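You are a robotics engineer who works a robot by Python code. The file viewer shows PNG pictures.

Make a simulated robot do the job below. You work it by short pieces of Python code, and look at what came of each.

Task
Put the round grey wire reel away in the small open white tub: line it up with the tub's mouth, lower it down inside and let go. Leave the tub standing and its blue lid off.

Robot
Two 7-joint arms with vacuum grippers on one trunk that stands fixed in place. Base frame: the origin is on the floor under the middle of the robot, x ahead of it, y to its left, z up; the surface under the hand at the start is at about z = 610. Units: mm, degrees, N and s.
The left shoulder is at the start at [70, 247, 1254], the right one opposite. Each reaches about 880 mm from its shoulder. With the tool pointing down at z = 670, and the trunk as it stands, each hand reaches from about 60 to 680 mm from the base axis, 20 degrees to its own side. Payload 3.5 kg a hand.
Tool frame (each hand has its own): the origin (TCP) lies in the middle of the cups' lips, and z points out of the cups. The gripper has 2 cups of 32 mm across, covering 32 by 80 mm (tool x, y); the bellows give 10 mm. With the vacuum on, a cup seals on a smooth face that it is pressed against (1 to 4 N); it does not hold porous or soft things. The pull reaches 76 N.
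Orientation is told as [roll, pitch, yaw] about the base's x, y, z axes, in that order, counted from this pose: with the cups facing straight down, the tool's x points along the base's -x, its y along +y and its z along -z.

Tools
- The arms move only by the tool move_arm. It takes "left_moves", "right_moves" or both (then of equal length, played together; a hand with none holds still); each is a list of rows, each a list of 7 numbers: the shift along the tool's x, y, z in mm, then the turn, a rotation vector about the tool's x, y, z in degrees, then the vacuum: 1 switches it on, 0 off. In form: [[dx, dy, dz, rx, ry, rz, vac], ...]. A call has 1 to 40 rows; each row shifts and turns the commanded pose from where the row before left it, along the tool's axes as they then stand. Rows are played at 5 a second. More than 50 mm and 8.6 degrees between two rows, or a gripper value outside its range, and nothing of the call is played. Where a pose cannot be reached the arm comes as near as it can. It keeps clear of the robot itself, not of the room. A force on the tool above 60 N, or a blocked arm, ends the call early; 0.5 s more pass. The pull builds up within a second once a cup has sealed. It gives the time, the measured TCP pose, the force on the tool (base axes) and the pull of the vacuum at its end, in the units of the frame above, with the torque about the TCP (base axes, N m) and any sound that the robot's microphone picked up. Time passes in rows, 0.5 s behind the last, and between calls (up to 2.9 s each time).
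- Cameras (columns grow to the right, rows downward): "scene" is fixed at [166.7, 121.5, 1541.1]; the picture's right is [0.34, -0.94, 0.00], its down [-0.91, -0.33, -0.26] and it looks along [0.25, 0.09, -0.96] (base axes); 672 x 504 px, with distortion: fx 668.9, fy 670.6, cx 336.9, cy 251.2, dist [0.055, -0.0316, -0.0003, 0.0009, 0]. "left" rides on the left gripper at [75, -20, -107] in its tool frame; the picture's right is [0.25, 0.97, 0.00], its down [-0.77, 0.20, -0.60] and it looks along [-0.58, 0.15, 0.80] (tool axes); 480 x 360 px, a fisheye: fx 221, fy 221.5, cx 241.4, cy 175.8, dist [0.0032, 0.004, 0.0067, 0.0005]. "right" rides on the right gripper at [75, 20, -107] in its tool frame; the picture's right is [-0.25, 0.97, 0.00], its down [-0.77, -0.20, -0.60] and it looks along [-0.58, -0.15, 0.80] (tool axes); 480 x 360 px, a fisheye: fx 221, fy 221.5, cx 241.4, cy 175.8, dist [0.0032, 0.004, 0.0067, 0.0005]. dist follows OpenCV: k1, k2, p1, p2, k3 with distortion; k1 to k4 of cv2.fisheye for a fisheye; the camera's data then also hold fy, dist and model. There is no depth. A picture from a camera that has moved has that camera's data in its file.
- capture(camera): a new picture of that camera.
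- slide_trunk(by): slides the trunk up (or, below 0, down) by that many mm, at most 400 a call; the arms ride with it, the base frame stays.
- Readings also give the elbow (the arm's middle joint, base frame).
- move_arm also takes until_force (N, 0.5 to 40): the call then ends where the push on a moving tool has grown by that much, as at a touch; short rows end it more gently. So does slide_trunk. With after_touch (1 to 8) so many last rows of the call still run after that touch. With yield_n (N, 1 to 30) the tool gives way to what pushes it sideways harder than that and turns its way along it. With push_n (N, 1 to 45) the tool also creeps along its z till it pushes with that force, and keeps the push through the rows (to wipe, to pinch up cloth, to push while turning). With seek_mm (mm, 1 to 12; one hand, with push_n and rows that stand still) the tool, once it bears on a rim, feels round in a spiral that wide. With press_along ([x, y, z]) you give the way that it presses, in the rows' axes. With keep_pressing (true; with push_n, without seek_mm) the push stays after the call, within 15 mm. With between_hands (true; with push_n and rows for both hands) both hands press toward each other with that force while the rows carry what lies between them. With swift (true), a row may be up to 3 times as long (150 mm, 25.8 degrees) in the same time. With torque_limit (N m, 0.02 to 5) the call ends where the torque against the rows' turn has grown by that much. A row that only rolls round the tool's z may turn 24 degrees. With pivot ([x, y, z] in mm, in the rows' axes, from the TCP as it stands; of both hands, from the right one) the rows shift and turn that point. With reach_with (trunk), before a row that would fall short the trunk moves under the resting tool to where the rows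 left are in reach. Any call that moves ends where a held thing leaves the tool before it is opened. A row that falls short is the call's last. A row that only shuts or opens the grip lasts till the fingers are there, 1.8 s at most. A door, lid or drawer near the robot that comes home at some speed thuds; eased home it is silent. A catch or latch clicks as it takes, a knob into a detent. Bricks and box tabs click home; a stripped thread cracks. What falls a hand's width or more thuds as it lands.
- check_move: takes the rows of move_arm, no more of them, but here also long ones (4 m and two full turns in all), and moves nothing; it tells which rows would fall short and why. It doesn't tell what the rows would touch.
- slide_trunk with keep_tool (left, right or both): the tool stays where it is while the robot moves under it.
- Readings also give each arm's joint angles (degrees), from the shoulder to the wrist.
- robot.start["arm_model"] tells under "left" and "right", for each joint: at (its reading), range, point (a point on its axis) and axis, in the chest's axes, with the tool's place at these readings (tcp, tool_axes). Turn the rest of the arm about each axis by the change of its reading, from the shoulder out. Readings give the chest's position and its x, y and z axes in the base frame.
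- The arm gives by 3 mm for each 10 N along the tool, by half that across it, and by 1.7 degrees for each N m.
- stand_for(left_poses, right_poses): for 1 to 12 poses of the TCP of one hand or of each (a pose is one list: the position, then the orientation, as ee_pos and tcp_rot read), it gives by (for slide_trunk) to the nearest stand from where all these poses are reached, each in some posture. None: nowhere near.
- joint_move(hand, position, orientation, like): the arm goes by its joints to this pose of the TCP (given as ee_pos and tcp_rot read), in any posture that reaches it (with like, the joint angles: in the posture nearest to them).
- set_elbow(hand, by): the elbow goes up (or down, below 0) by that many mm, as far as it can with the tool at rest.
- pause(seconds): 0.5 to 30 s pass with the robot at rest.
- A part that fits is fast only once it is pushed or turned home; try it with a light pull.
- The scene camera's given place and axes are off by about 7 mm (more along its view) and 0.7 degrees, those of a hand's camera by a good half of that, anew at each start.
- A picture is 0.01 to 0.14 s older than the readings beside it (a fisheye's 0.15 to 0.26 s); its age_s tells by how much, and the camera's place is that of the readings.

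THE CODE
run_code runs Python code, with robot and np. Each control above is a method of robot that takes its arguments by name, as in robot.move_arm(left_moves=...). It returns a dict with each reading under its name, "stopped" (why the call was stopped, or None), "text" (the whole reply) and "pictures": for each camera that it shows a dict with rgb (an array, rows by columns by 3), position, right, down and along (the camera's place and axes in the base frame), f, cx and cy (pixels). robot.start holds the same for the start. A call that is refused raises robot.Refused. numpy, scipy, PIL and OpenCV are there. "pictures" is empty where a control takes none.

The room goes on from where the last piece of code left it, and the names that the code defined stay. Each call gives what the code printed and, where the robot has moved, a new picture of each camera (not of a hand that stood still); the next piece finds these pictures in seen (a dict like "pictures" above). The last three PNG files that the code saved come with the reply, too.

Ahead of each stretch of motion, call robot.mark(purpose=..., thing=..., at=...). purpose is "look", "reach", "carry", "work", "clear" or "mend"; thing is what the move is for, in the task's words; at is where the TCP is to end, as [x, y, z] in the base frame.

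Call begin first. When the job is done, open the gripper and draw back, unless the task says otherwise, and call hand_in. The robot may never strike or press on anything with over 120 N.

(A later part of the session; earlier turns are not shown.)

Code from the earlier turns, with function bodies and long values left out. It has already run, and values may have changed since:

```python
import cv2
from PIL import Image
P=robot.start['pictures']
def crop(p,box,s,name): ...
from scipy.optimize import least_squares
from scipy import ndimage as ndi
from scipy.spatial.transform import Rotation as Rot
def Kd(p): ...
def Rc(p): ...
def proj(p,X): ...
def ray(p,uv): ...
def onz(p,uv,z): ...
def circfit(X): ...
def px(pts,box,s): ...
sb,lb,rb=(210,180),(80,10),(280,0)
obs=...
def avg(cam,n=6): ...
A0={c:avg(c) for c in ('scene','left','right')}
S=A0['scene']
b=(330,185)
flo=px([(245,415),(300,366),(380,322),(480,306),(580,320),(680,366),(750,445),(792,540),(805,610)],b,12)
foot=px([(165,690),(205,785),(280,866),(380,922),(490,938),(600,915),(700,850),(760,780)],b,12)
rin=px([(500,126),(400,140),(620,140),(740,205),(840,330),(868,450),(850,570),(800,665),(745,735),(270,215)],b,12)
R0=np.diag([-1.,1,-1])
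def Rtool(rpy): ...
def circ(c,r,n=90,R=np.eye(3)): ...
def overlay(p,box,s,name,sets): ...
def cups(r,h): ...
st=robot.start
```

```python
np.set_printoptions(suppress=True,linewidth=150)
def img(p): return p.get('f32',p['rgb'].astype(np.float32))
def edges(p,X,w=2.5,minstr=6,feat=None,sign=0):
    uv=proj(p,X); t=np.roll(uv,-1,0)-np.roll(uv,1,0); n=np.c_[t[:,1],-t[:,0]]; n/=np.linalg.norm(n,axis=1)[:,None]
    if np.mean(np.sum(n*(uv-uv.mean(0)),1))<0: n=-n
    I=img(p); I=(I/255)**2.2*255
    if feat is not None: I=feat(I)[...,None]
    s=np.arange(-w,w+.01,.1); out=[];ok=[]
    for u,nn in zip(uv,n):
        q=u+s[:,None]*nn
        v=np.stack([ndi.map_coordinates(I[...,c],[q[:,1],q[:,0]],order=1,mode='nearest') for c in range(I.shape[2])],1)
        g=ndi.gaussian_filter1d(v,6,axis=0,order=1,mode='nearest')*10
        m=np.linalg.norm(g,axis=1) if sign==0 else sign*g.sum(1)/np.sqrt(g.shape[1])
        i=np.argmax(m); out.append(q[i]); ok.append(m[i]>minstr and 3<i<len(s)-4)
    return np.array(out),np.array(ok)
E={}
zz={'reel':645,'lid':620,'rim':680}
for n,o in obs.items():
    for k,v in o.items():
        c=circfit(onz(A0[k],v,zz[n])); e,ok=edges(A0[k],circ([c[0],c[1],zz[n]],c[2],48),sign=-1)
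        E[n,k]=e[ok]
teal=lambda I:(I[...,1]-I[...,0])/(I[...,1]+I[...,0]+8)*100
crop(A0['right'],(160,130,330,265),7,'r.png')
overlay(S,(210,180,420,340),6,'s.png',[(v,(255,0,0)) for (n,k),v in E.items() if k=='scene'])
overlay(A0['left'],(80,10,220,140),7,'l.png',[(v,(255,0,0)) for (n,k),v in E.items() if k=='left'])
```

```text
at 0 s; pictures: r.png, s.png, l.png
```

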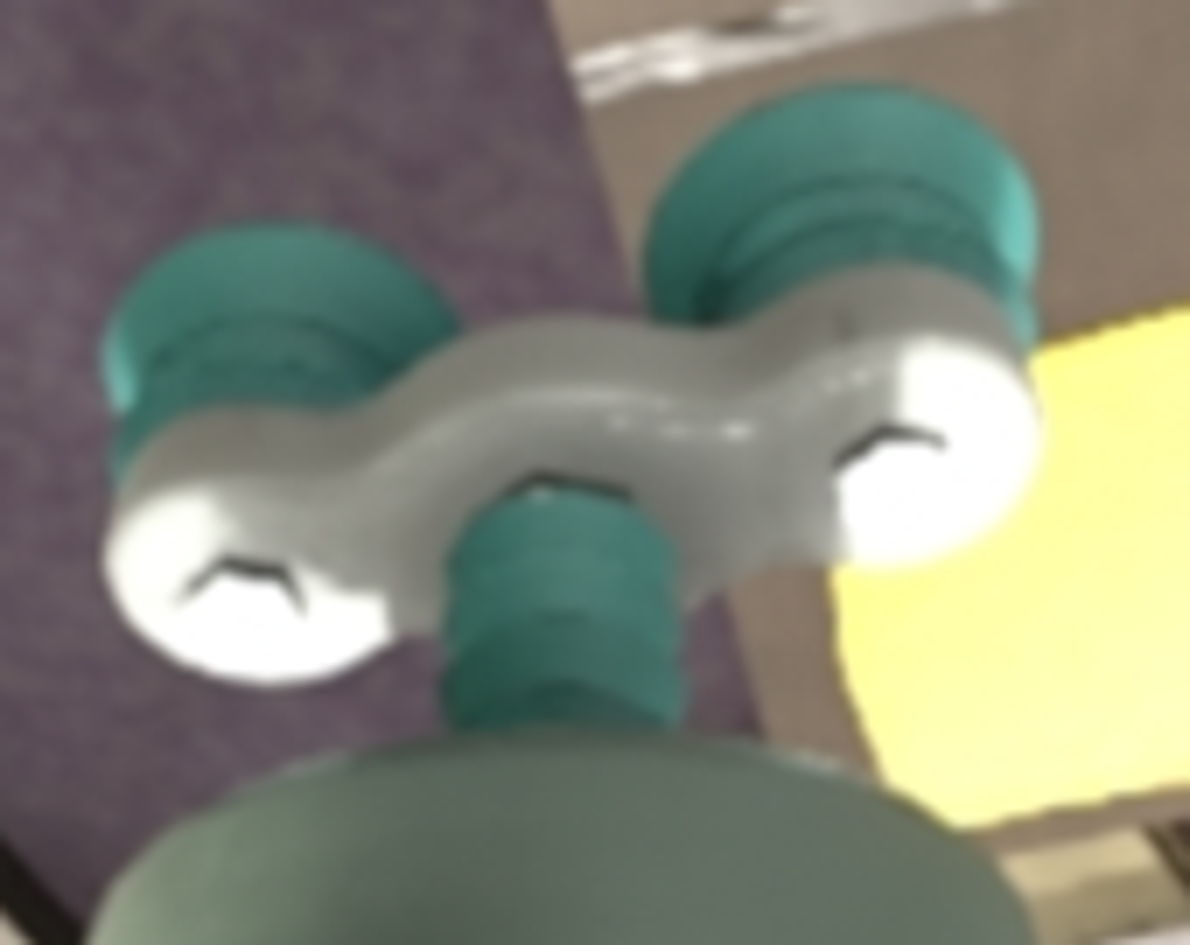

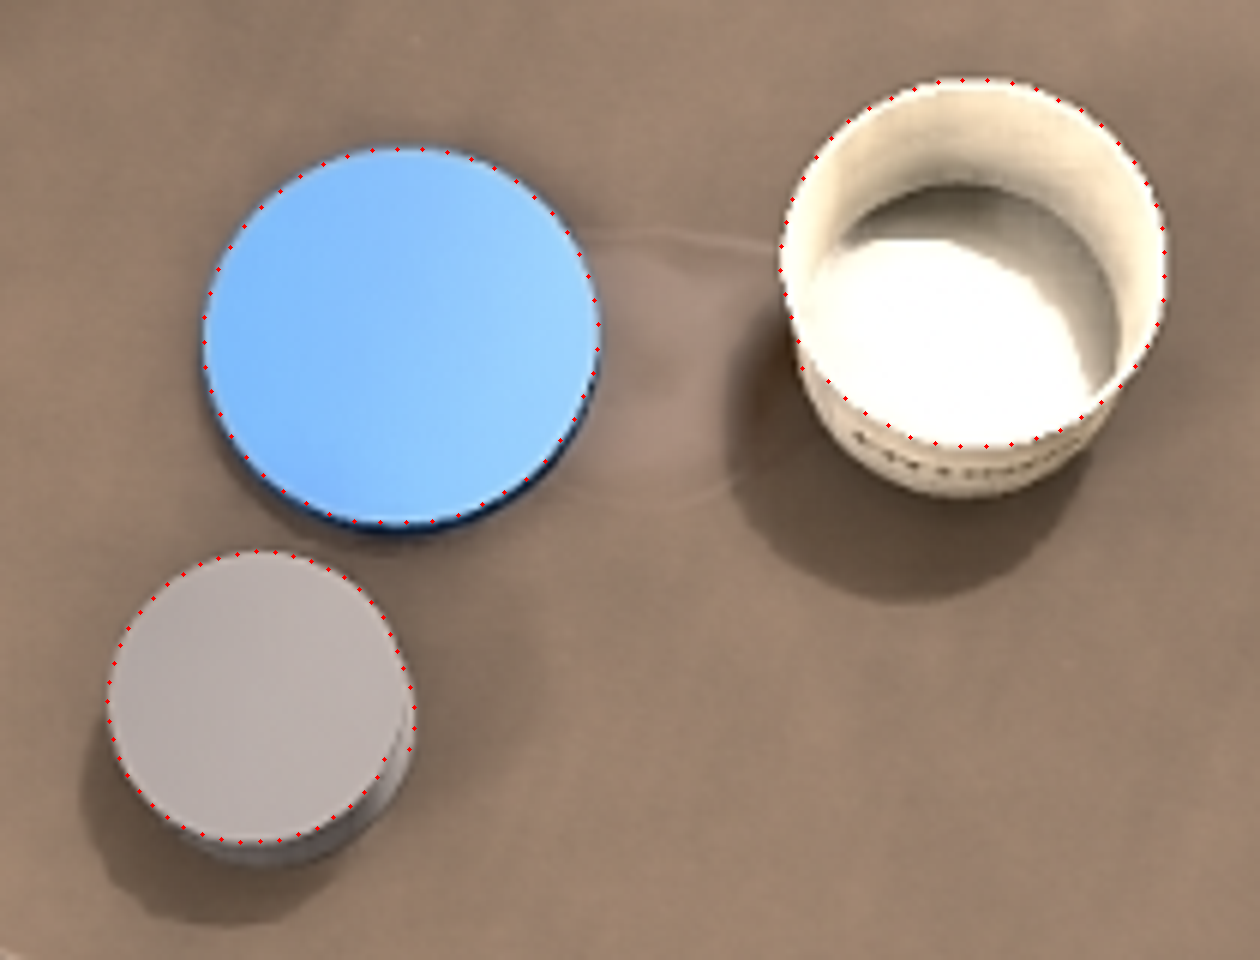

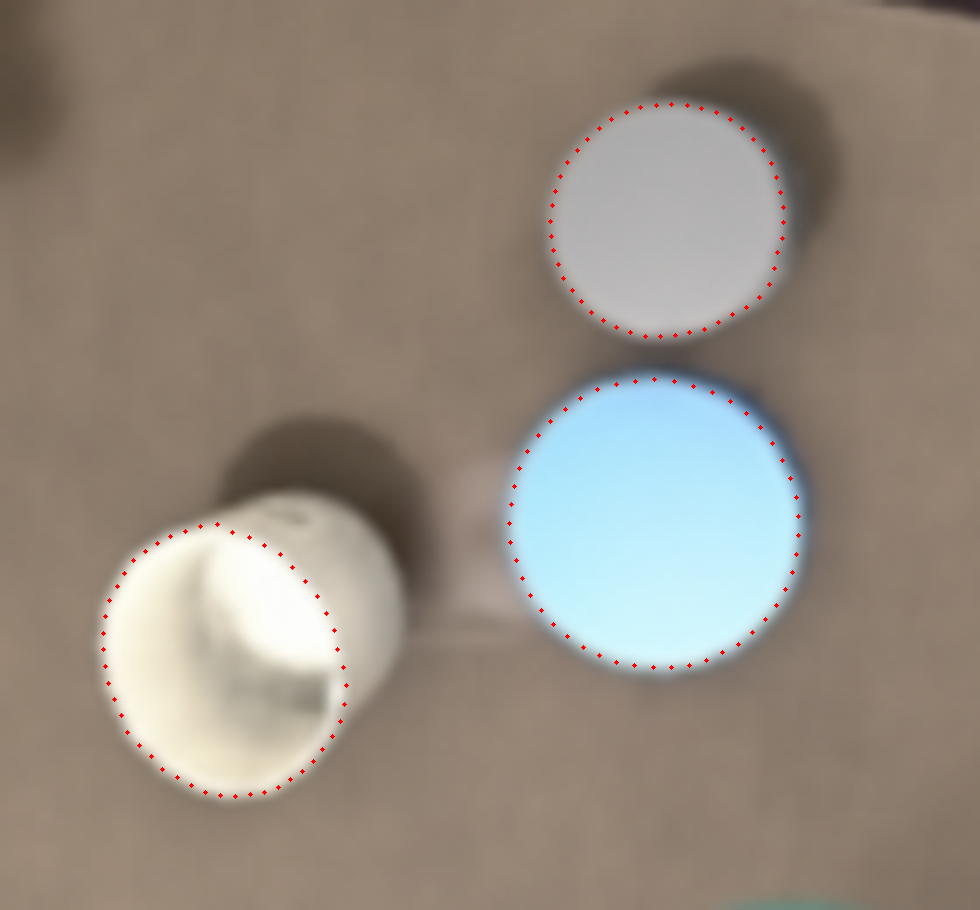

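```python
def corr(p,d):
    q=dict(p); R=Rc(p); q['position']=p['position']+d[:3]@R
    R2=Rot.from_rotvec(np.radians(d[3:6])).as_matrix()@R
    q['right'],q['down'],q['along']=R2; return q
OBS=[]  # (camera, picture, what, pixels, sigma)
for (n,k),v in E.items(): OBS.append((k,A0[k],n,v,0.6))
OBS.append(('scene',S,'floor',flo,.4)); OBS.append(('scene',S,'foot',foot,.4))
OBS.append(('left',A0['left'],'foot',px([(260,497),(300,490),(345,505),(385,548),(404,600),(398,650)],lb,7),.5))
OBS.append(('right',A0['right'],'foot',px([(215,273),(170,320),(145,385),(148,450),(175,505)],rb,8),.6))
OBS.append(('scene',S,'reelfoot',px([(215,857),(265,868),(320,856),(370,822),(402,775),(415,720)],sb,6),.5))
def cupc(r,h,s):
    R=Rtool(r[h+'_tcp_rot']); return ('fix',np.array(r[h+'_ee_pos'])+R@[0,s*24,0])
g=(150,125)
OBS.append(('left',A0['left'],cupc(st,'left',-1),px([(131,240),(145,185),(190,130),(250,103),(310,99),(380,113),(440,148),(490,205),(511,275)],g,7),.5))
OBS.append(('left',A0['left'],cupc(st,'left',1),px([(697,312),(740,265),(800,235),(870,222),(940,233),(1000,270),(1030,320),(1035,360)],g,7),.5))
g=(160,130)
OBS.append(('right',A0['right'],cupc(st,'right',-1),px([(101,360),(115,305),(160,255),(220,228),(280,222),(350,236),(420,278),(458,325)],g,7),.5))
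OBS.append(('right',A0['right'],cupc(st,'right',1),px([(643,270),(660,200),(710,138),(780,98),(860,83),(940,100),(1000,145),(1035,205),(1039,245)],g,7),.5))
g=(500,110)
OBS.append(('scene',S,cupc(st,'right',1),px([(215,353),(160,393),(129,470),(145,540),(200,595),(280,616),(350,597),(392,555)],g,8),.7))
OBS.append(('scene',S,cupc(st,'right',-1),px([(625,733),(690,749),(755,733),(805,690),(823,640)],g,8),.7))
g=(10,70)
OBS.append(('scene',S,cupc(st,'left',-1),px([(860,452),(920,495),(950,570),(925,650),(865,703),(790,720),(715,700),(665,645)],g,8),.7))
OBS.append(('scene',S,cupc(st,'left',1),px([(275,490),(305,540),(355,573),(410,583),(470,570)],g,8),.7))
names=['rx','ry','rz','rr','lx','ly','lz','lr','tx','ty','tz','tr','fr','fo','tab','cupr','tri']
x0=np.r_[np.zeros(18),[310,290,645,34,408,294,620,48,452,168,680,44,38,39,610,16,42]]
ci={'scene':0,'left':6,'right':12}
def model(x,w):
    v=dict(zip(names,x[18:]))
    if isinstance(w,tuple): return w[1],v['cupr']
    return {'reel':([v['rx'],v['ry'],v['rz']],v['rr']),'reelfoot':([v['rx'],v['ry'],v['tab']],v['rr']),'lid':([v['lx'],v['ly'],v['lz']],v['lr']),
     'rim':([v['tx'],v['ty'],v['tz']],v['tr']),'rimin':([v['tx'],v['ty'],v['tz']],v['tri']),'floor':([v['tx'],v['ty'],v['tab']+3],v['fr']),'foot':([v['tx'],v['ty'],v['tab']],v['fo'])}[w]
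def cres(q,c,r,uv):
    c=np.array(c,float); X=onz(q,uv,c[2]); d=X-c; n=np.linalg.norm(d,axis=1); u=d/n[:,None]
    Y=c+u*r; a=proj(q,Y); t=proj(q,Y+.1*np.c_[-u[:,1],u[:,0],0*n])-a; t/=np.linalg.norm(t,axis=1)[:,None]
    e=uv-a; return e[:,0]*t[:,1]-e[:,1]*t[:,0]
def res(x,det=False):
    o=[]
    for k,p,w,uv,sg in OBS:
        c,r=model(x,w); e=cres(corr(p,x[ci[k]:ci[k]+6]),c,r,uv); o.append(e/sg)
        if det: print(k,w if isinstance(w,str) else 'cup',round(e.mean(),2),round(e.std(),2))
    o.append(x[:18]/np.array([5,5,8,.5,.5,.5]+[2.5,2.5,3,.3,.3,.3]*2)); v=dict(zip(names,x[18:]))
    o.append([(v['tab']-610)/4,(v['cupr']-16)/.4,(v['tri']-42)/5]); o+= [[f(v)] for f in EXTRA]
    return np.concatenate(o)
EXTRA=[]
def solve(det=True):
    global X,V
    s=least_squares(res,x0,loss='soft_l1',f_scale=2); X=s.x; sd=np.sqrt(np.diag(np.linalg.inv(s.jac.T@s.jac)))
    print(X[:18].reshape(3,6).round(2)); V=dict(zip(names,X[18:]))
    print({n:(round(float(a),1),round(float(b),1)) for n,a,b in zip(names,X[18:],sd[18:])})
    if det: res(X,True)
solve()
Sc=corr(S,X[:6]); Lc=corr(A0['left'],X[6:12])
def tri(ps,uvs):
    A=np.zeros((3,3));b=np.zeros(3)
    for p,u in zip(ps,uvs):
        r=ray(p,u)[0]; M=np.eye(3)-np.outer(r,r); A+=M; b+=M@p['position']
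    return np.linalg.solve(A,b)
print('case foot',onz(Sc,[(161,211),(243,35),(30,165)],610))
print('case top corner',onz(Lc,[(260,136)],760),onz(Lc,[(260,136)],800),onz(Lc,[(260,136)],840))
```

```text
[[-1.73 -4.52 -6.2  -0.3  -0.22  0.23]
 [ 3.31 -0.54  1.41 -0.15 -0.23 -0.42]
 [ 0.47 -5.01  3.97  0.07 -0.46 -0.62]]
{'rx': (308.7, 1.0), 'ry': (294.2, 0.7), 'rz': (641.7, 2.2), 'rr': (34.0, 0.1), 'lx': (406.3, 1.2), 'ly': (298.9, 0.8), 'lz': (619.9, 2.3), 'lr': (47.4, 0.2), 'tx': (455.4, 1.1), 'ty': (172.1, 0.7), 'tz': (668.4, 2.0), 'tr': (44.5, 0.2), 'fr': (38.8, 0.4), 'fo': (40.3, 0.4), 'tab': (608.4, 2.4), 'cupr': (16.4, 0.1), 'tri': (42.0, 5.0)}
scene reel -0.09 0.55
left reel -0.02 0.2
scene lid -0.03 0.13
left lid 0.04 0.08
right lid 0.01 0.07
scene rim 0.09 0.32
left rim -0.14 0.24
right rim -0.06 0.23
scene floor 0.01 0.35
scene foot 0.06 0.3
left foot -0.18 0.26
right foot -0.07 0.4
scene reelfoot 0.21 0.28
left cup -0.03 0.14
left cup 0.08 0.2
right cup -0.07 0.22
right cup 0.12 0.23
scene cup -0.08 0.27
scene cup -0.1 0.2
scene cup -0.33 0.23
scene cup -0.04 0.16
case foot [[385.35105661 473.72598975 610.        ]
 [699.63970773 470.62847459 610.        ]
 [384.80101504 684.80611875 610.        ]]
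case top corner [[419.60523207 487.0409747  760.        ]] [[401.14110423 478.14842589 800.        ]] [[382.6769764  469.25587707 840.        ]]
at 0 s; pictures: none, as the robot has not moved
```

```python
def rows_to(p0,Ra,pts,Rs,vac):
    out=[];p=np.array(p0,float);R=Ra
    for q,Rn in zip(pts,Rs):
        out.append([*map(float,R.T@(q-p)),*map(float,np.degrees(Rot.from_matrix(R.T@Rn).as_rotvec())),vac]); p=np.array(q);R=Rn
    return out
def ease(n): 
    t=np.arange(1,n+1)/n; return t*t*(3-2*t)
def pose(r): return np.array(r['left_ee_pos'],float),Rtool(r['left_tcp_rot'])
def line(r,goal,rpy,n,vac,lin=False):
    p,R=pose(r); Rg=Rtool(rpy) if rpy is not None else R; w=Rot.from_matrix(R.T@Rg).as_rotvec(); s=np.arange(1,n+1)/n if lin else ease(n)
    return rows_to(p,R,[p+(np.array(goal)-p)*a for a in s],[R@Rot.from_rotvec(w*a).as_matrix() for a in s],vac)
goal=[V['rx'],V['ry']-7.3,668]
rows=line(st,goal,[0,0,0],12,0)
print(robot.check_move(left_moves=rows)['text'])
print(robot.stand_for(left_poses=[[309,287,635,0,0,0],[455,172,640,0,0,0],[455,172,650,-12,0,0],[455,172,730,0,0,0]])['text'])
```

```text
every row is in reach
by: -100.0
at 0 s; pictures: scene
```

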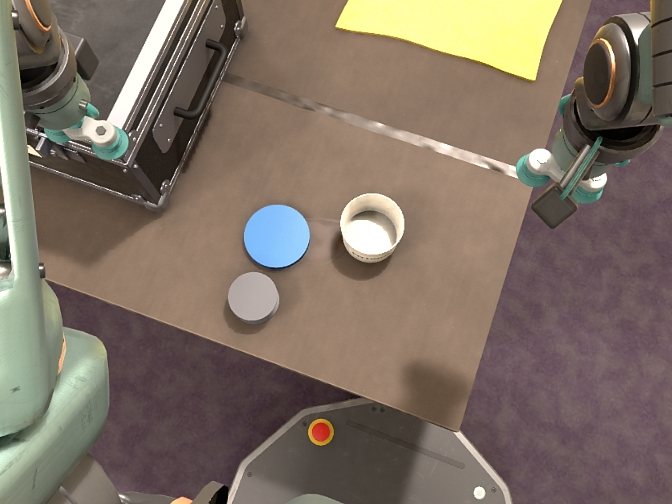

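```python
for ps in [[309,287,635,0,0,0],[455,172,635,0,0,0],[455,172,650,-6,0,0],[455,172,650,-12,0,0],[455,172,650,12,0,0],[455,172,730,0,0,0]]:
    print(ps,robot.stand_for(left_poses=[ps])['text'])
p,R=pose(st)
for roll in (0,-6,-12,12):
    W=[([309,287,668],[0,0,0]),([309,287,635],[0,0,0]),([309,287,730],[0,0,0]),([455,172,730],[roll,0,0]),([455,172,635],[roll,0,0])]
    print(roll,robot.check_move(left_moves=rows_to(p,R,[np.array(w[0],float) for w in W],[Rtool(w[1]) for w in W],0))['text'])
```

```text
[309, 287, 635, 0, 0, 0] by: 0.0
[455, 172, 635, 0, 0, 0] by: -100.0
[455, 172, 650, -6, 0, 0] by: -100.0
[455, 172, 650, -12, 0, 0] by: -100.0
[455, 172, 650, 12, 0, 0] by: -100.0
[455, 172, 730, 0, 0, 0] by: 0.0
0 every row is in reach
-6 every row is in reach
-12 every row is in reach
12 every row is in reach
at 0 s; pictures: scene
```

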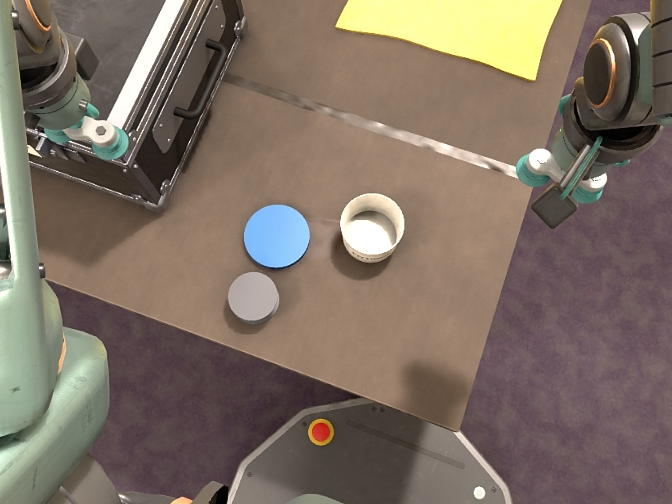

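```python
robot.mark(purpose="reach",thing="grey wire reel",at=[float(goal[0]),float(goal[1]),641.])
r1=robot.move_arm(left_moves=rows); print(r1['text'])
A1={c:avg(c,4) for c in ('scene','left','right')}
def show(A,r,cam,box,s,name,extra=[]):
    q=corr(A[cam],X[ci[cam]:ci[cam]+6])
    overlay(q,box,s,name,[(cups(r,'left'),(255,0,0))]+[(circ(*model(X,w)),(0,255,0)) for w in ('reel','lid','rim','foot')]+extra)
show(A1,r1,'left',(60,80,360,320),4,'l.png')
```

```text
time_s: 2.8
left_ee_pos: [310.5, 287.0, 669.3]
left_tcp_rot: [0.1, 0.0, 0.0]
left_ft_force: [0.4, 0.1, -0.3]
left_ft_torque: [-0.01, -0.01, -0.04]
left_pull: 0.2
left_joint angles: [81.9, -0.2, -8.6, 106.5, -9.3, 24.4, -2.5]
left_elbow: [418.0, 252.6, 1171.9]
right_ee_pos: [458.9, 8.0, 966.2]
right_tcp_rot: [0.0, 0.1, 0.0]
right_ft_force: [0.0, -0.2, 0.0]
right_ft_torque: [-0.02, 0.02, 0.03]
right_pull: 0.1
right_joint angles: [127.9, -16.5, 32.7, 103.6, 17.7, -23.2, 25.7]
right_elbow: [349.9, -128.5, 1439.7]
left joints allow a turn about the tool's z of: [120.0, -210.0]
trunk travel left (down, up): [-749.0, 91.0]
chest position: [-0.2, -0.5, 1253.1]
chest axes: [[1.0, 0.0, -0.0001], [0.0, 1.0, -0.0002], [0.0001, 0.0002, 1.0]]
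at 3 s; pictures: scene, left, l.png
```

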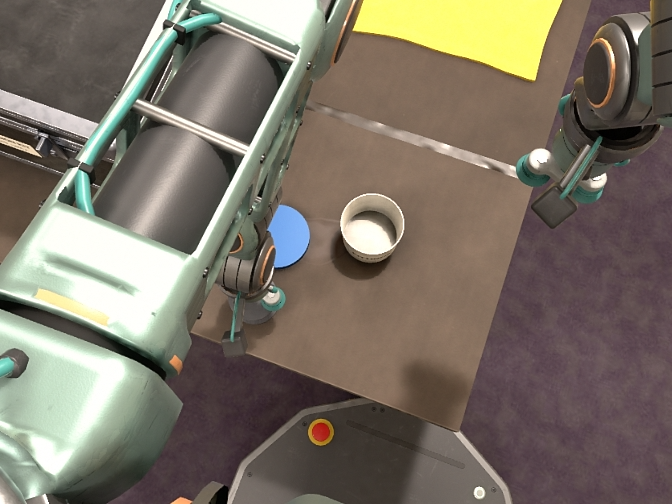

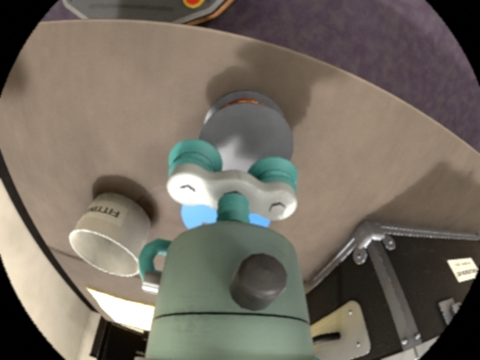

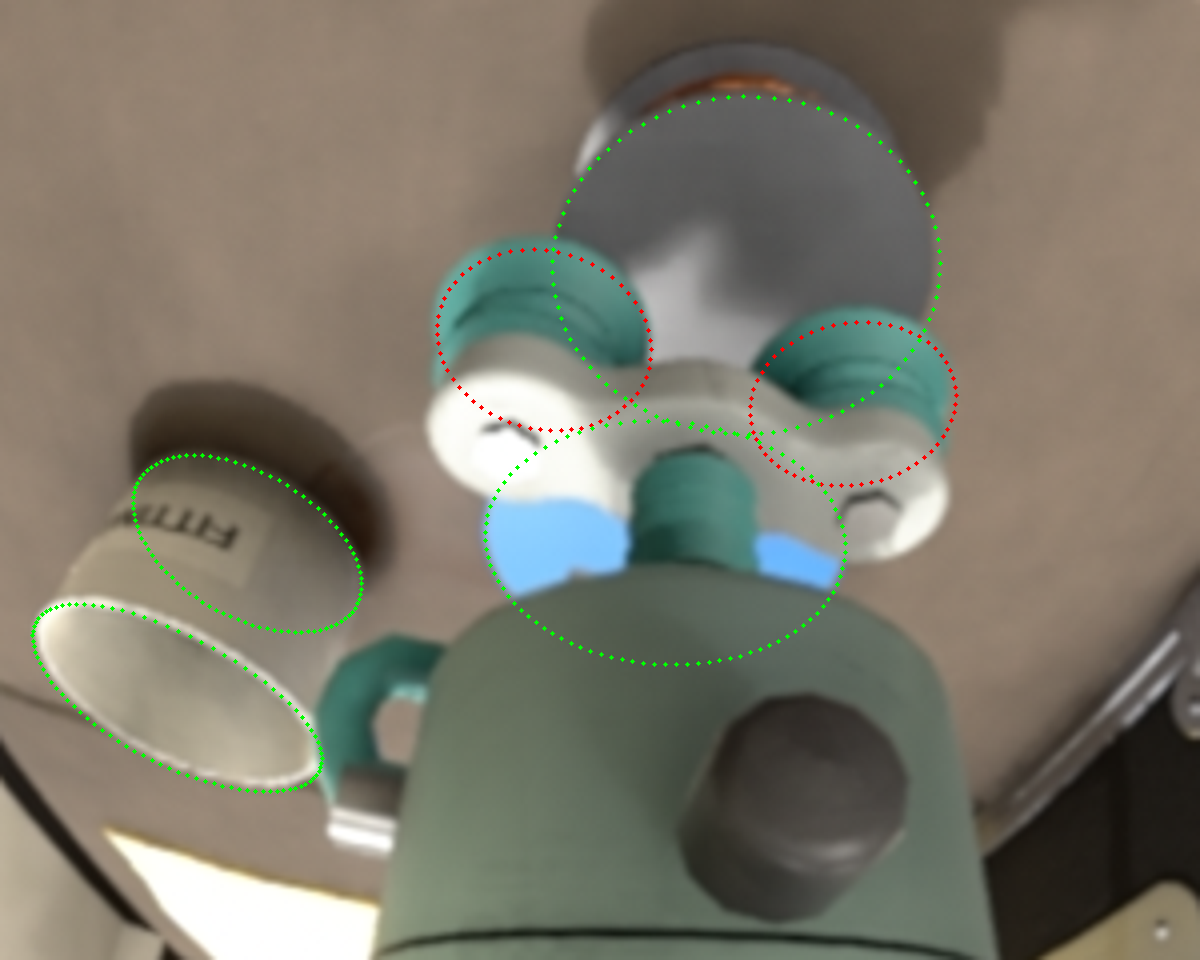

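```python
c1=robot.capture(camera='left'); print(c1['text'])
for r,p in ((st,P['left']),(st,A0['left']),(r1,A1['left']),(r1,seen['left'])):
    t,R=pose(r); print(R.T@(p['position']-t),(Rc(p)@R).round(4).tolist(),p['position'])
print(r1['pictures'].keys())
t=np.array(st['right_ee_pos']);R=Rtool(st['right_tcp_rot']);print(R.T@(P['right']['position']-t),A1['right']['position'])
crop(A1['left'],(60,180,170,290),10,'l.png')
crop(A1['left'],(160,80,310,200),8,'g.png')
crop(A1['scene'],(330,185,415,275),12,'s.png')
```

```text
taken
[  75.7         -18.90938105 -109.23316945] [[0.2509, 0.968, 0.0021], [-0.7718, 0.2014, -0.6031], [-0.5843, 0.1497, 0.7976]] [ 268.6  410.8 1089.5]
[  75.7         -18.90938105 -109.23316945] [[0.2509, 0.968, 0.0021], [-0.7718, 0.2014, -0.6031], [-0.5843, 0.1497, 0.7976]] [ 268.6  410.8 1089.5]
[  75.9         -19.61374331 -106.73439499] [[0.2528, 0.9675, 0.0022], [-0.7715, 0.2029, -0.603], [-0.5839, 0.1507, 0.7977]] [234.6 267.2 776. ]
[  75.9         -19.61374331 -106.73439499] [[0.2528, 0.9675, 0.0022], [-0.7715, 0.2029, -0.603], [-0.5839, 0.1507, 0.7977]] [234.6 267.2 776. ]
dict_keys([])
[  73.68820898   19.2        -107.77155402] [ 385.4   27.2 1074. ]
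at 3 s; pictures: l.png, g.png, s.png
```

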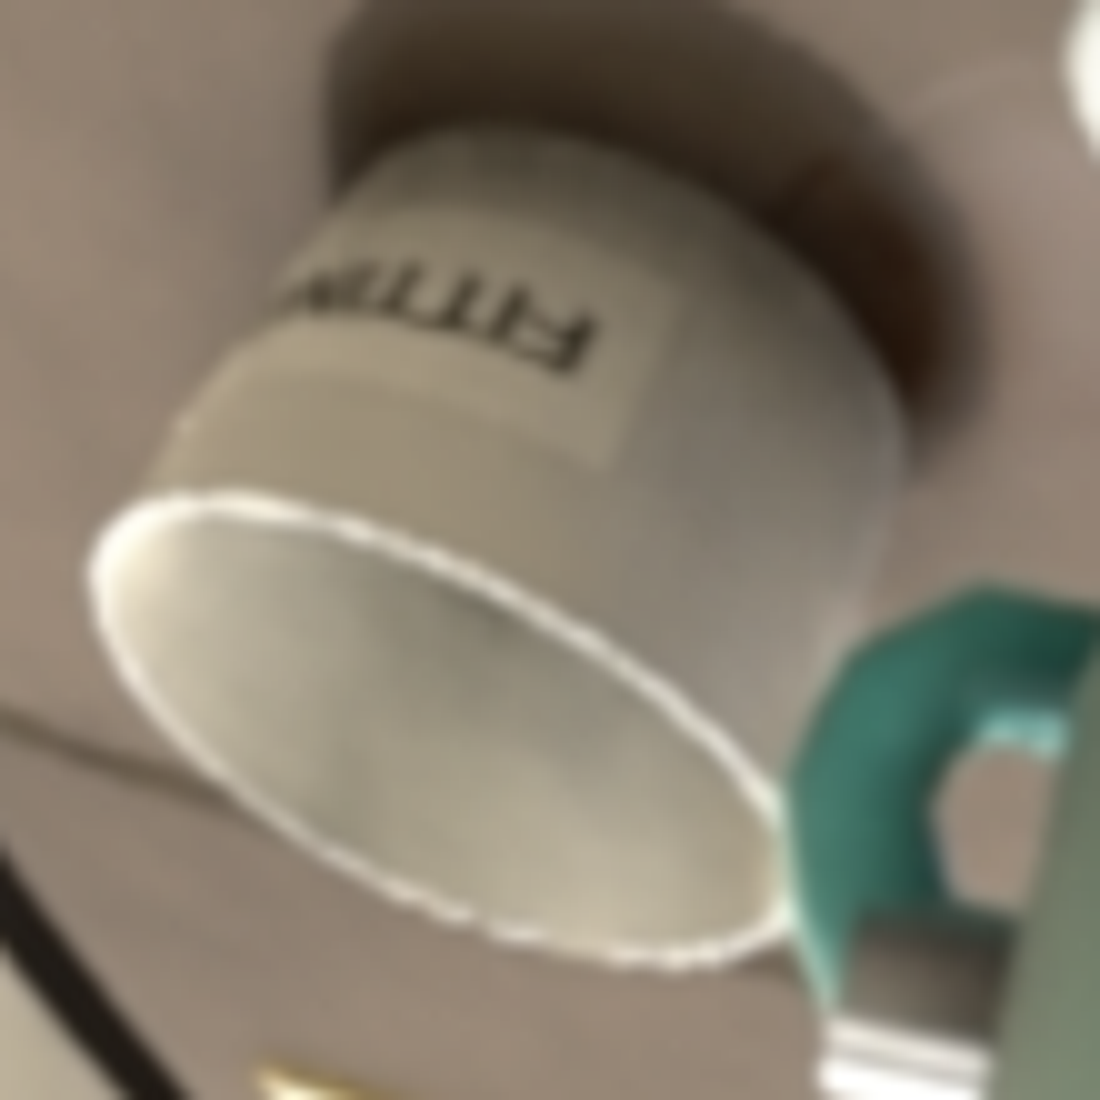

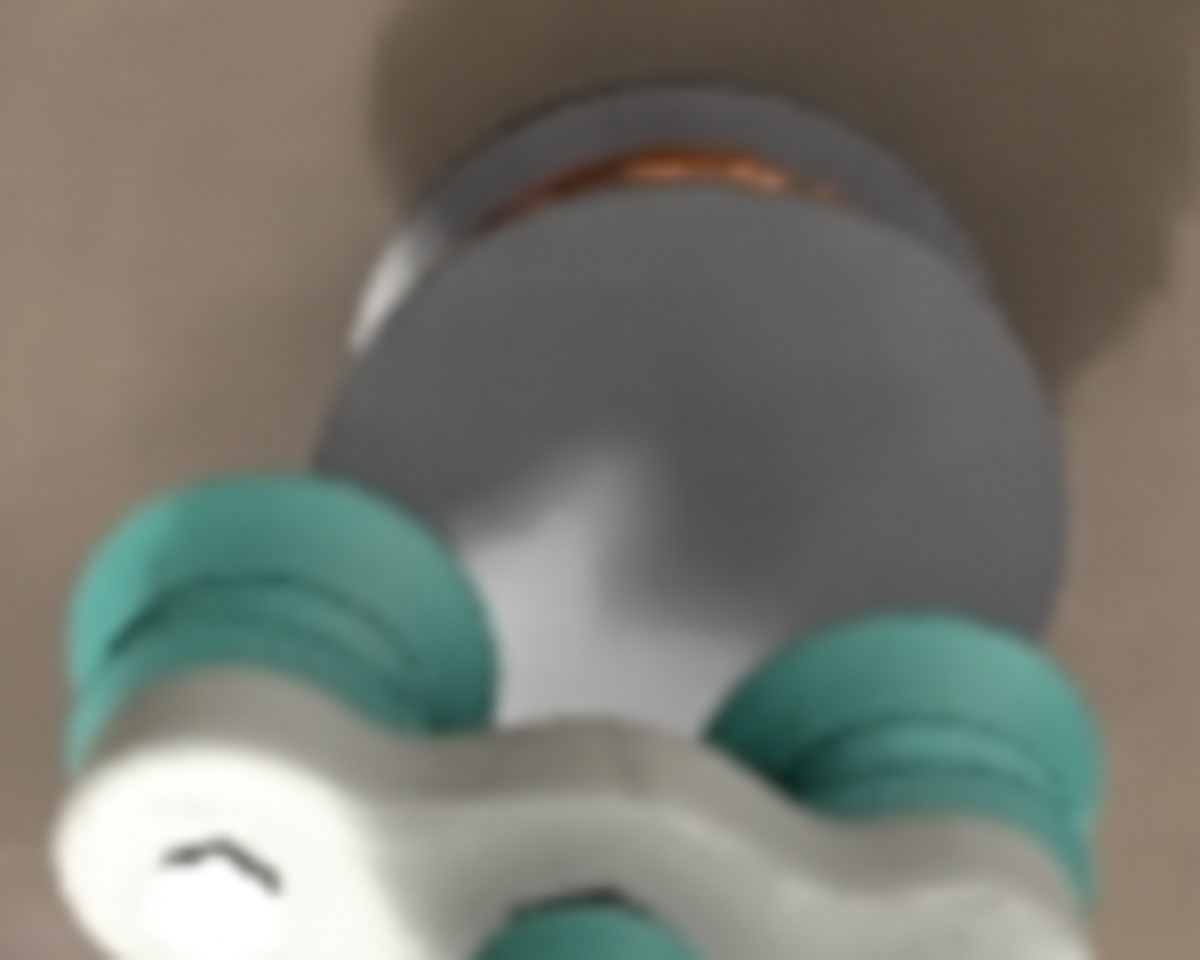

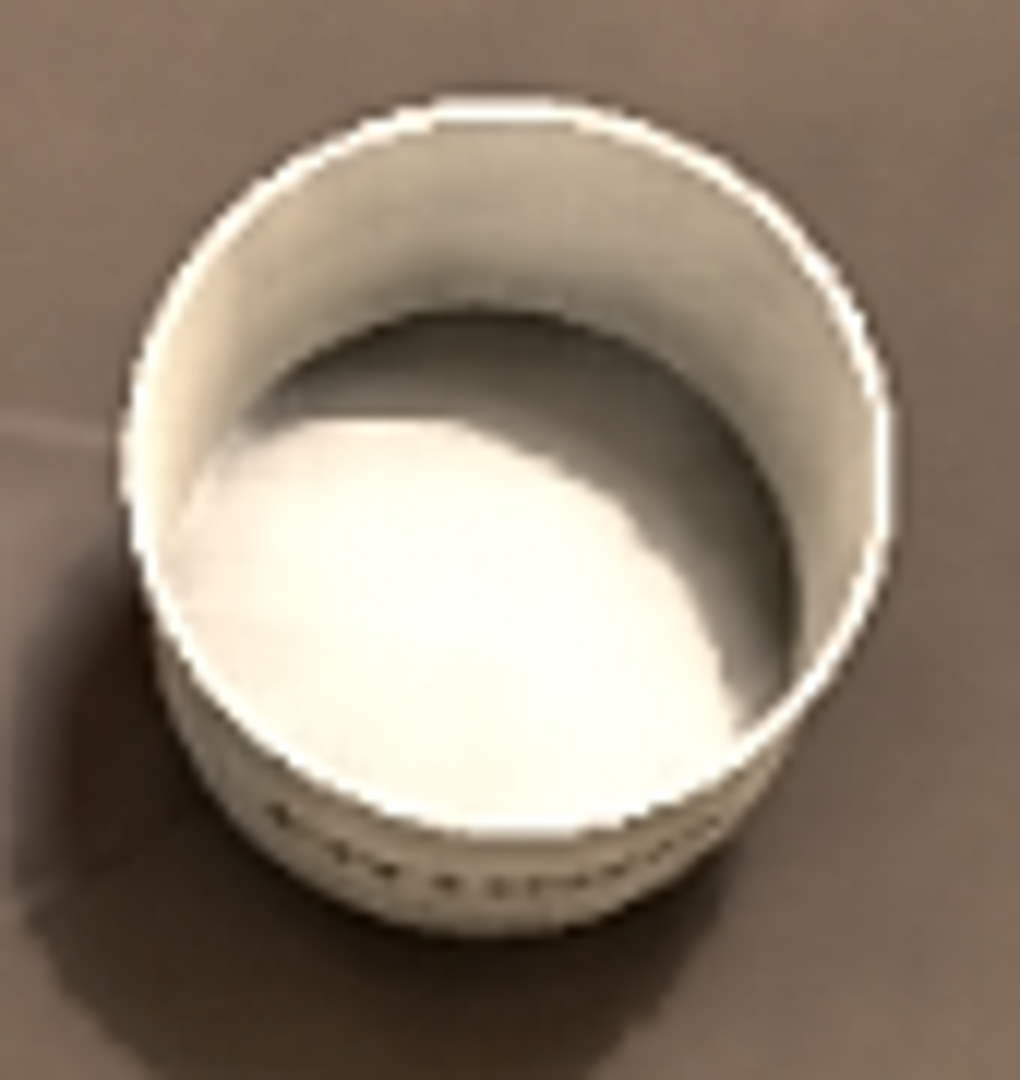

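```python
MP={'left':np.array([75,-20,-107.]),'right':np.array([75,20,-107.])}
def orth(R): u,s,vt=np.linalg.svd(R); return u@vt
MR={'left':orth(np.array([[.2525,.9676,0],[-.7712,.2013,-.6038],[-.5843,.1524,.7971]])),'right':orth(np.array([[-.2525,.9676,0],[-.7712,-.2013,-.6038],[-.5843,-.1524,.7971]]))}
POSE={}
def addpose(key,h,r,p):
    Ra=Rtool(r[h+'_tcp_rot']); Rb=Rc(p).T@MR[h]; R=orth(Ra+Rb)
    tb=p['position']-Rb@MP[h]; POSE[key]=(h,(np.array(r[h+'_ee_pos'])+tb)/2,R,p); print(key,r[h+'_ee_pos'],tb.round(1))
    for i in range(6): PAR[f'{key}_{i}']=0.; PRI[f'{key}_{i}']=(0,.8 if i<3 else .08)
PAR=dict(V); PRI={'tab':(610,3),'cupr':(16,.3),'tri':(42,5)}
for k,sg in (('scene',[5,5,8,.5,.5,.5]),('left',[2.5,2.5,3,.3,.3,.3]),('right',[2.5,2.5,3,.3,.3,.3])):
    for i in range(6): PAR[f'{k}_{i}']=X[ci[k]+i]; PRI[f'{k}_{i}']=(0,sg[i])
def six(v,k): return np.array([v[f'{k}_{i}'] for i in range(6)])
def tool(v,key):
    h,t,R,p=POSE[key]; d=six(v,key); return t+d[:3],Rot.from_rotvec(np.radians(d[3:])).as_matrix()@R
def cam(v,key,pic=None):
    if key=='scene': return corr(pic or S,six(v,'scene'))
    h,_,_,p=POSE[key]; t,R=tool(v,key); q=dict(pic or p); q['position']=t+R@MP[h]; q['right'],q['down'],q['along']=MR[h]@R.T
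    return corr(q,six(v,h))
addpose('L0','left',st,A0['left']); addpose('R0','right',st,A0['right']); addpose('L1','left',r1,A1['left'])
I3=np.eye(3)
def mod(v,w):
    if isinstance(w,tuple):
        if w[0]=='cup':
            t,R=tool(v,w[1]); return t+R@[0,24*w[2],0],v['cupr'],R
        return MOD[w[0]](v,*w[1:])
    c,r={'reel':([v['rx'],v['ry'],v['rz']],v['rr']),'reelfoot':([v['rx'],v['ry'],v['tab']],v['rr']),'lid':([v['lx'],v['ly'],v['lz']],v['lr']),
     'rim':([v['tx'],v['ty'],v['tz']],v['tr']),'rimmid':([v['tx'],v['ty'],v['tz']],v['tri']),'floor':([v['tx'],v['ty'],v['tab']+3],v['fr']),'foot':([v['tx'],v['ty'],v['tab']],v['fo'])}[w]
    return np.array(c),r,I3
MOD={}
def cres2(q,c,r,R,uv):
    d=ray(q,uv); nz=R[:,2]; Xp=q['position']+d*(((c-q['position'])@nz)/(d@nz))[:,None]; u=Xp-c; u/=np.linalg.norm(u,axis=1)[:,None]
    Y=c+u*r; a=proj(q,Y); t=proj(q,Y+.1*np.cross(nz,u))-a; t/=np.linalg.norm(t,axis=1)[:,None]; e=uv-a
    return e[:,0]*t[:,1]-e[:,1]*t[:,0]
O=[]
km={'scene':'scene','left':'L0','right':'R0'}
for k,p,w,uv,sg in OBS:
    if isinstance(w,tuple):
        key='L0' if w[1][1]>200 else 'R0'; w=('cup',key,int(np.sign(w[1][1]-POSE[key][1][1])))
    O.append((km[k],w,uv,sg))
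g=(160,80)
O.append(('L1','reel',px([(312,462),(335,392),(385,322),(430,272),(500,230),(580,199),(690,185),(800,196),(900,232),(1015,335),(1055,420),(1071,510),(1062,590)],g,8),.5))
O.append(('L1','reelfoot',px([(430,195),(500,137),(590,93),(690,78),(790,92),(880,145),(950,215)],g,8),.8))
g=(60,180)
O.append(('L1','rimmid',px([(98,575),(120,530),(170,506),(240,502),(340,523),(450,567),(570,630),(680,708),(760,795),(745,945),(680,960),(610,957),(520,937),(440,908),(330,855),(220,775),(135,675)],g,10),.4))
O.append(('L1','foot',px([(375,160),(430,130),(510,122),(600,137),(700,183),(800,265),(870,350)],g,10),.7))
g=(330,185)
O.append(('scene','rimmid',px([(505,110),(400,126),(290,180),(195,278),(143,385),(133,470),(165,610),(240,725),(350,800),(520,828),(650,800),(770,720),(850,600),(882,460),(858,335),(790,228),(690,150),(600,120)],g,12),.4))
g=(60,80)
O.append(('L1','lid',px([(484,510),(488,555),(508,592)],g,4),.8))
def solve2(det=True,pr=None):
    ks=list(PAR)
    def f(x,det=False):
        v=dict(zip(ks,x)); o=[]; C={}
        for k,w,uv,sg in O:
            if k not in C: C[k]=cam(v,k)
            e=cres2(C[k],*mod(v,w),uv); o.append(e/sg)
            if det: print(k,w,round(e.mean(),2),round(e.std(),2))
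        o.append([(v[k]-m)/s for k,(m,s) in PRI.items()]); return np.concatenate(o)
    s=least_squares(f,[PAR[k] for k in ks],loss='soft_l1',f_scale=2,max_nfev=25); PAR.update(zip(ks,map(float,s.x)))
    sd=dict(zip(ks,np.sqrt(np.diag(np.linalg.inv(s.jac.T@s.jac)))))
    print({k:(round(PAR[k],1),round(float(sd[k]),1)) for k in ks if '_' not in k})
    for k in ['scene','left','right']+list(POSE): print(k,six(PAR,k).round(2))
    if det: f(s.x,True)
solve2()
t,R=tool(PAR,'L1'); print('tool',t,'reel in tool',R.T@(mod(PAR,'reel')[0]-t))
def C3(w,n=90): c,r,R=mod(PAR,w); return circ(c,r,n,R)
overlay(cam(PAR,'L1'),(160,80,310,200),8,'g.png',[(C3(('cup','L1',s)),(255,0,0)) for s in (-1,1)]+[(C3(w),(0,255,0)) for w in ('reel','reelfoot')])
```

```text
L0 [344.3, 429.9, 980.3] [343.6 430.6 982.5]
R0 [458.7, 7.8, 966.3] [460.3   6.7 967.3]
L1 [310.5, 287.0, 669.3] [309.5 287.2 669. ]
{'rx': (308.4, 0.8), 'ry': (294.4, 0.6), 'rz': (641.6, 1.2), 'rr': (34.1, 0.1), 'lx': (406.1, 0.9), 'ly': (299.2, 0.7), 'lz': (620.2, 1.3), 'lr': (47.4, 0.1), 'tx': (455.5, 0.8), 'ty': (172.4, 0.7), 'tz': (668.5, 1.1), 'tr': (44.6, 0.1), 'fr': (38.9, 0.3), 'fo': (40.3, 0.3), 'tab': (608.3, 1.3), 'cupr': (16.4, 0.1), 'tri': (43.2, 0.2)}
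scene [-0.72 -5.37 -7.22 -0.25 -0.15  0.34]
left [ 4.08  0.49 -0.53 -0.21 -0.27 -0.34]
right [-0.06 -2.91  4.26  0.03 -0.41 -0.53]
L0 [ 0.02 -0.39 -0.18  0.03 -0.   -0.03]
R0 [-0.06  0.59  0.07  0.04 -0.02 -0.02]
L1 [-0.05 -0.23  0.13 -0.02  0.02  0.03]
scene reel -0.1 0.56
L0 reel -0.03 0.2
scene lid -0.02 0.13
L0 lid 0.04 0.08
R0 lid 0.01 0.07
scene rim 0.09 0.32
L0 rim -0.13 0.24
R0 rim -0.06 0.23
scene floor 0.01 0.34
scene foot 0.1 0.29
L0 foot -0.17 0.26
R0 foot -0.08 0.41
scene reelfoot 0.19 0.29
L0 ('cup', 'L0', -1) -0.02 0.14
L0 ('cup', 'L0', 1) -0.02 0.22
R0 ('cup', 'R0', -1) 0.04 0.2
R0 ('cup', 'R0', 1) -0.08 0.22
scene ('cup', 'R0', 1) 0.13 0.27
scene ('cup', 'R0', -1) 0.1 0.22
scene ('cup', 'L0', -1) 0.32 0.28
scene ('cup', 'L0', 1) 0.09 0.13
L1 reel -0.03 0.22
L1 reelfoot 0.32 0.36
L1 rimmid -0.02 0.14
L1 foot -0.1 0.4
scene rimmid 0.0 0.4
L1 lid -0.4 0.27
tool [309.97708748 286.84848093 669.25636691] reel in tool [ 1.52096586  7.53417353 27.63731517]
at 3 s; pictures: g.png
```

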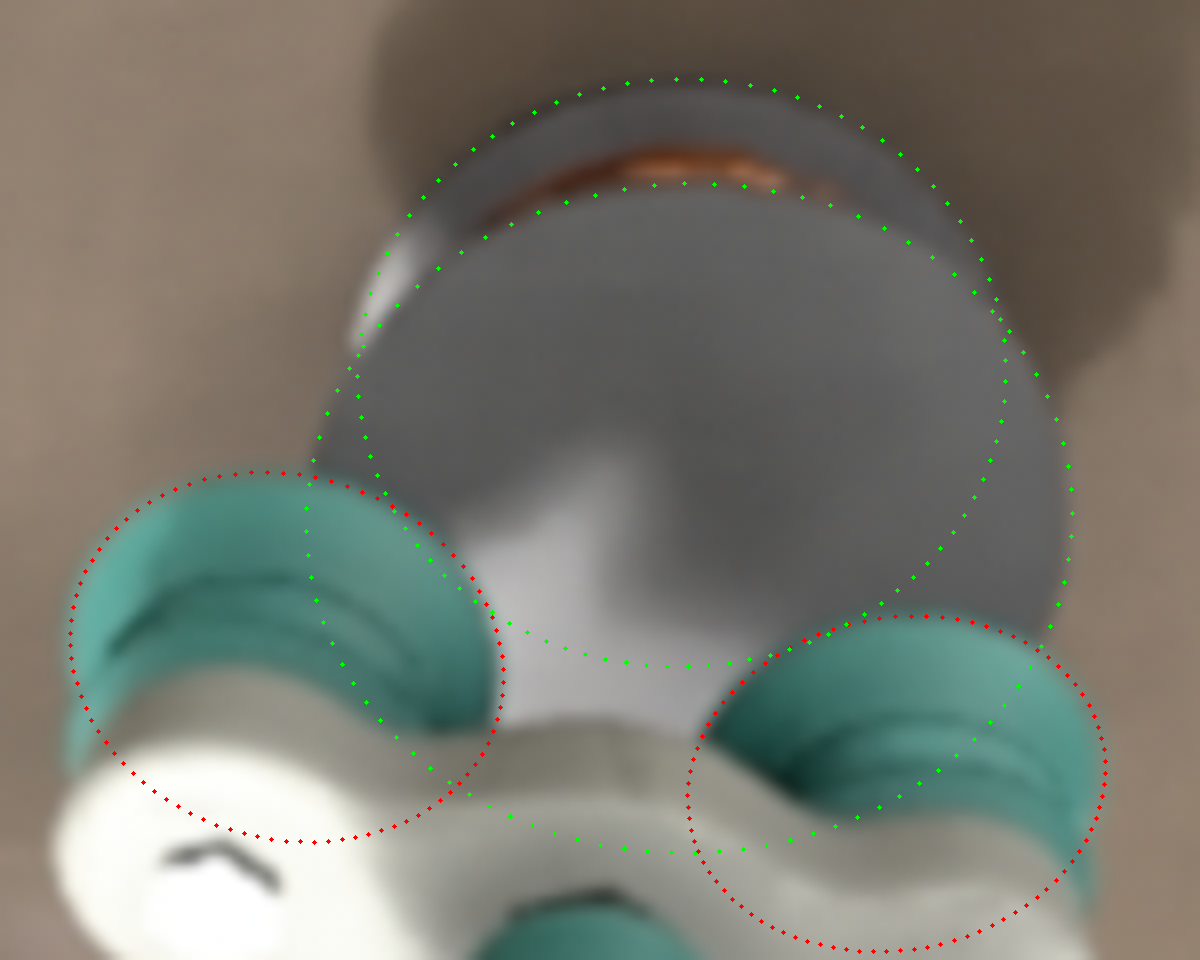

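```python
robot.mark(purpose="reach",thing="grey wire reel",at=[308.5,287.5,640.])
rows=[[.5,.25,5,0,0,0,0],[.5,.2,5,0,0,0,0],[.5,.2,5,0,0,0,0],[0,0,5,0,0,0,0],[0,0,4,0,0,0,1],[0,0,3,0,0,0,1]]+[[0,0,2,0,0,0,1]]*4
r2=robot.move_arm(left_moves=rows,until_force=5); print(r2['text'])
```

```text
time_s: 4.7
left_ee_pos: [305.8, 287.7, 643.9]
left_tcp_rot: [0.4, 0.0, 0.0]
left_ft_force: [-0.5, -0.3, 0.2]
left_ft_torque: [0.24, -0.03, -0.04]
left_pull: 37.6
left_joint angles: [78.1, -0.1, -8.2, 102.1, -8.3, 23.8, -1.6]
left_elbow: [413.1, 250.0, 1151.7]
right_ee_pos: [458.7, 7.8, 966.2]
right_tcp_rot: [0.0, 0.1, 0.0]
right_ft_force: [-0.8, 0.3, -0.9]
right_ft_torque: [0.03, 0.0, -0.07]
right_pull: 0.1
right_joint angles: [127.9, -16.5, 32.7, 103.6, 17.7, -23.2, 25.7]
right_elbow: [349.9, -128.5, 1439.7]
left joints allow a turn about the tool's z of: [110.0, -210.0]
trunk travel left (down, up): [-749.0, 91.0]
chest position: [-0.4, -0.9, 1253.1]
chest axes: [[1.0, 0.0, 0.0], [0.0, 1.0, 0.0001], [0.0, -0.0001, 1.0]]
stopped in row 7 (left hand): the force on the tool changed by as much as was asked; the commanded pose now lies on the row's line, as far along as the tool got
at 5 s; pictures: scene, left
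```

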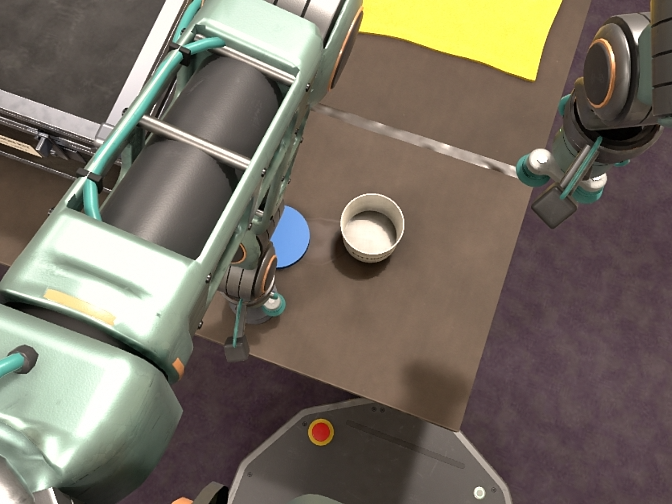

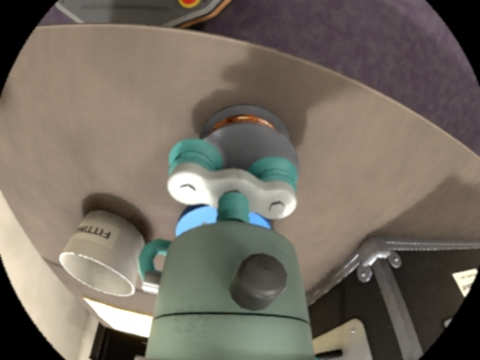

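```python
A2={c:avg(c,4) for c in ('scene','left')}
addpose('L2','left',r2,A2['left'])
crop(A2['left'],(160,90,310,210),8,'g.png')
overlay(cam(PAR,'L2'),(40,80,340,320),4,'l.png',[(C3(('cup','L2',s)),(255,0,0)) for s in (-1,1)]+[(C3(w),(0,255,0)) for w in ('reel','reelfoot','rimmid','lid')])
```

```text
L2 [305.8, 287.7, 643.9] [306.6 288.4 646.1]
at 5 s; pictures: g.png, l.png
```

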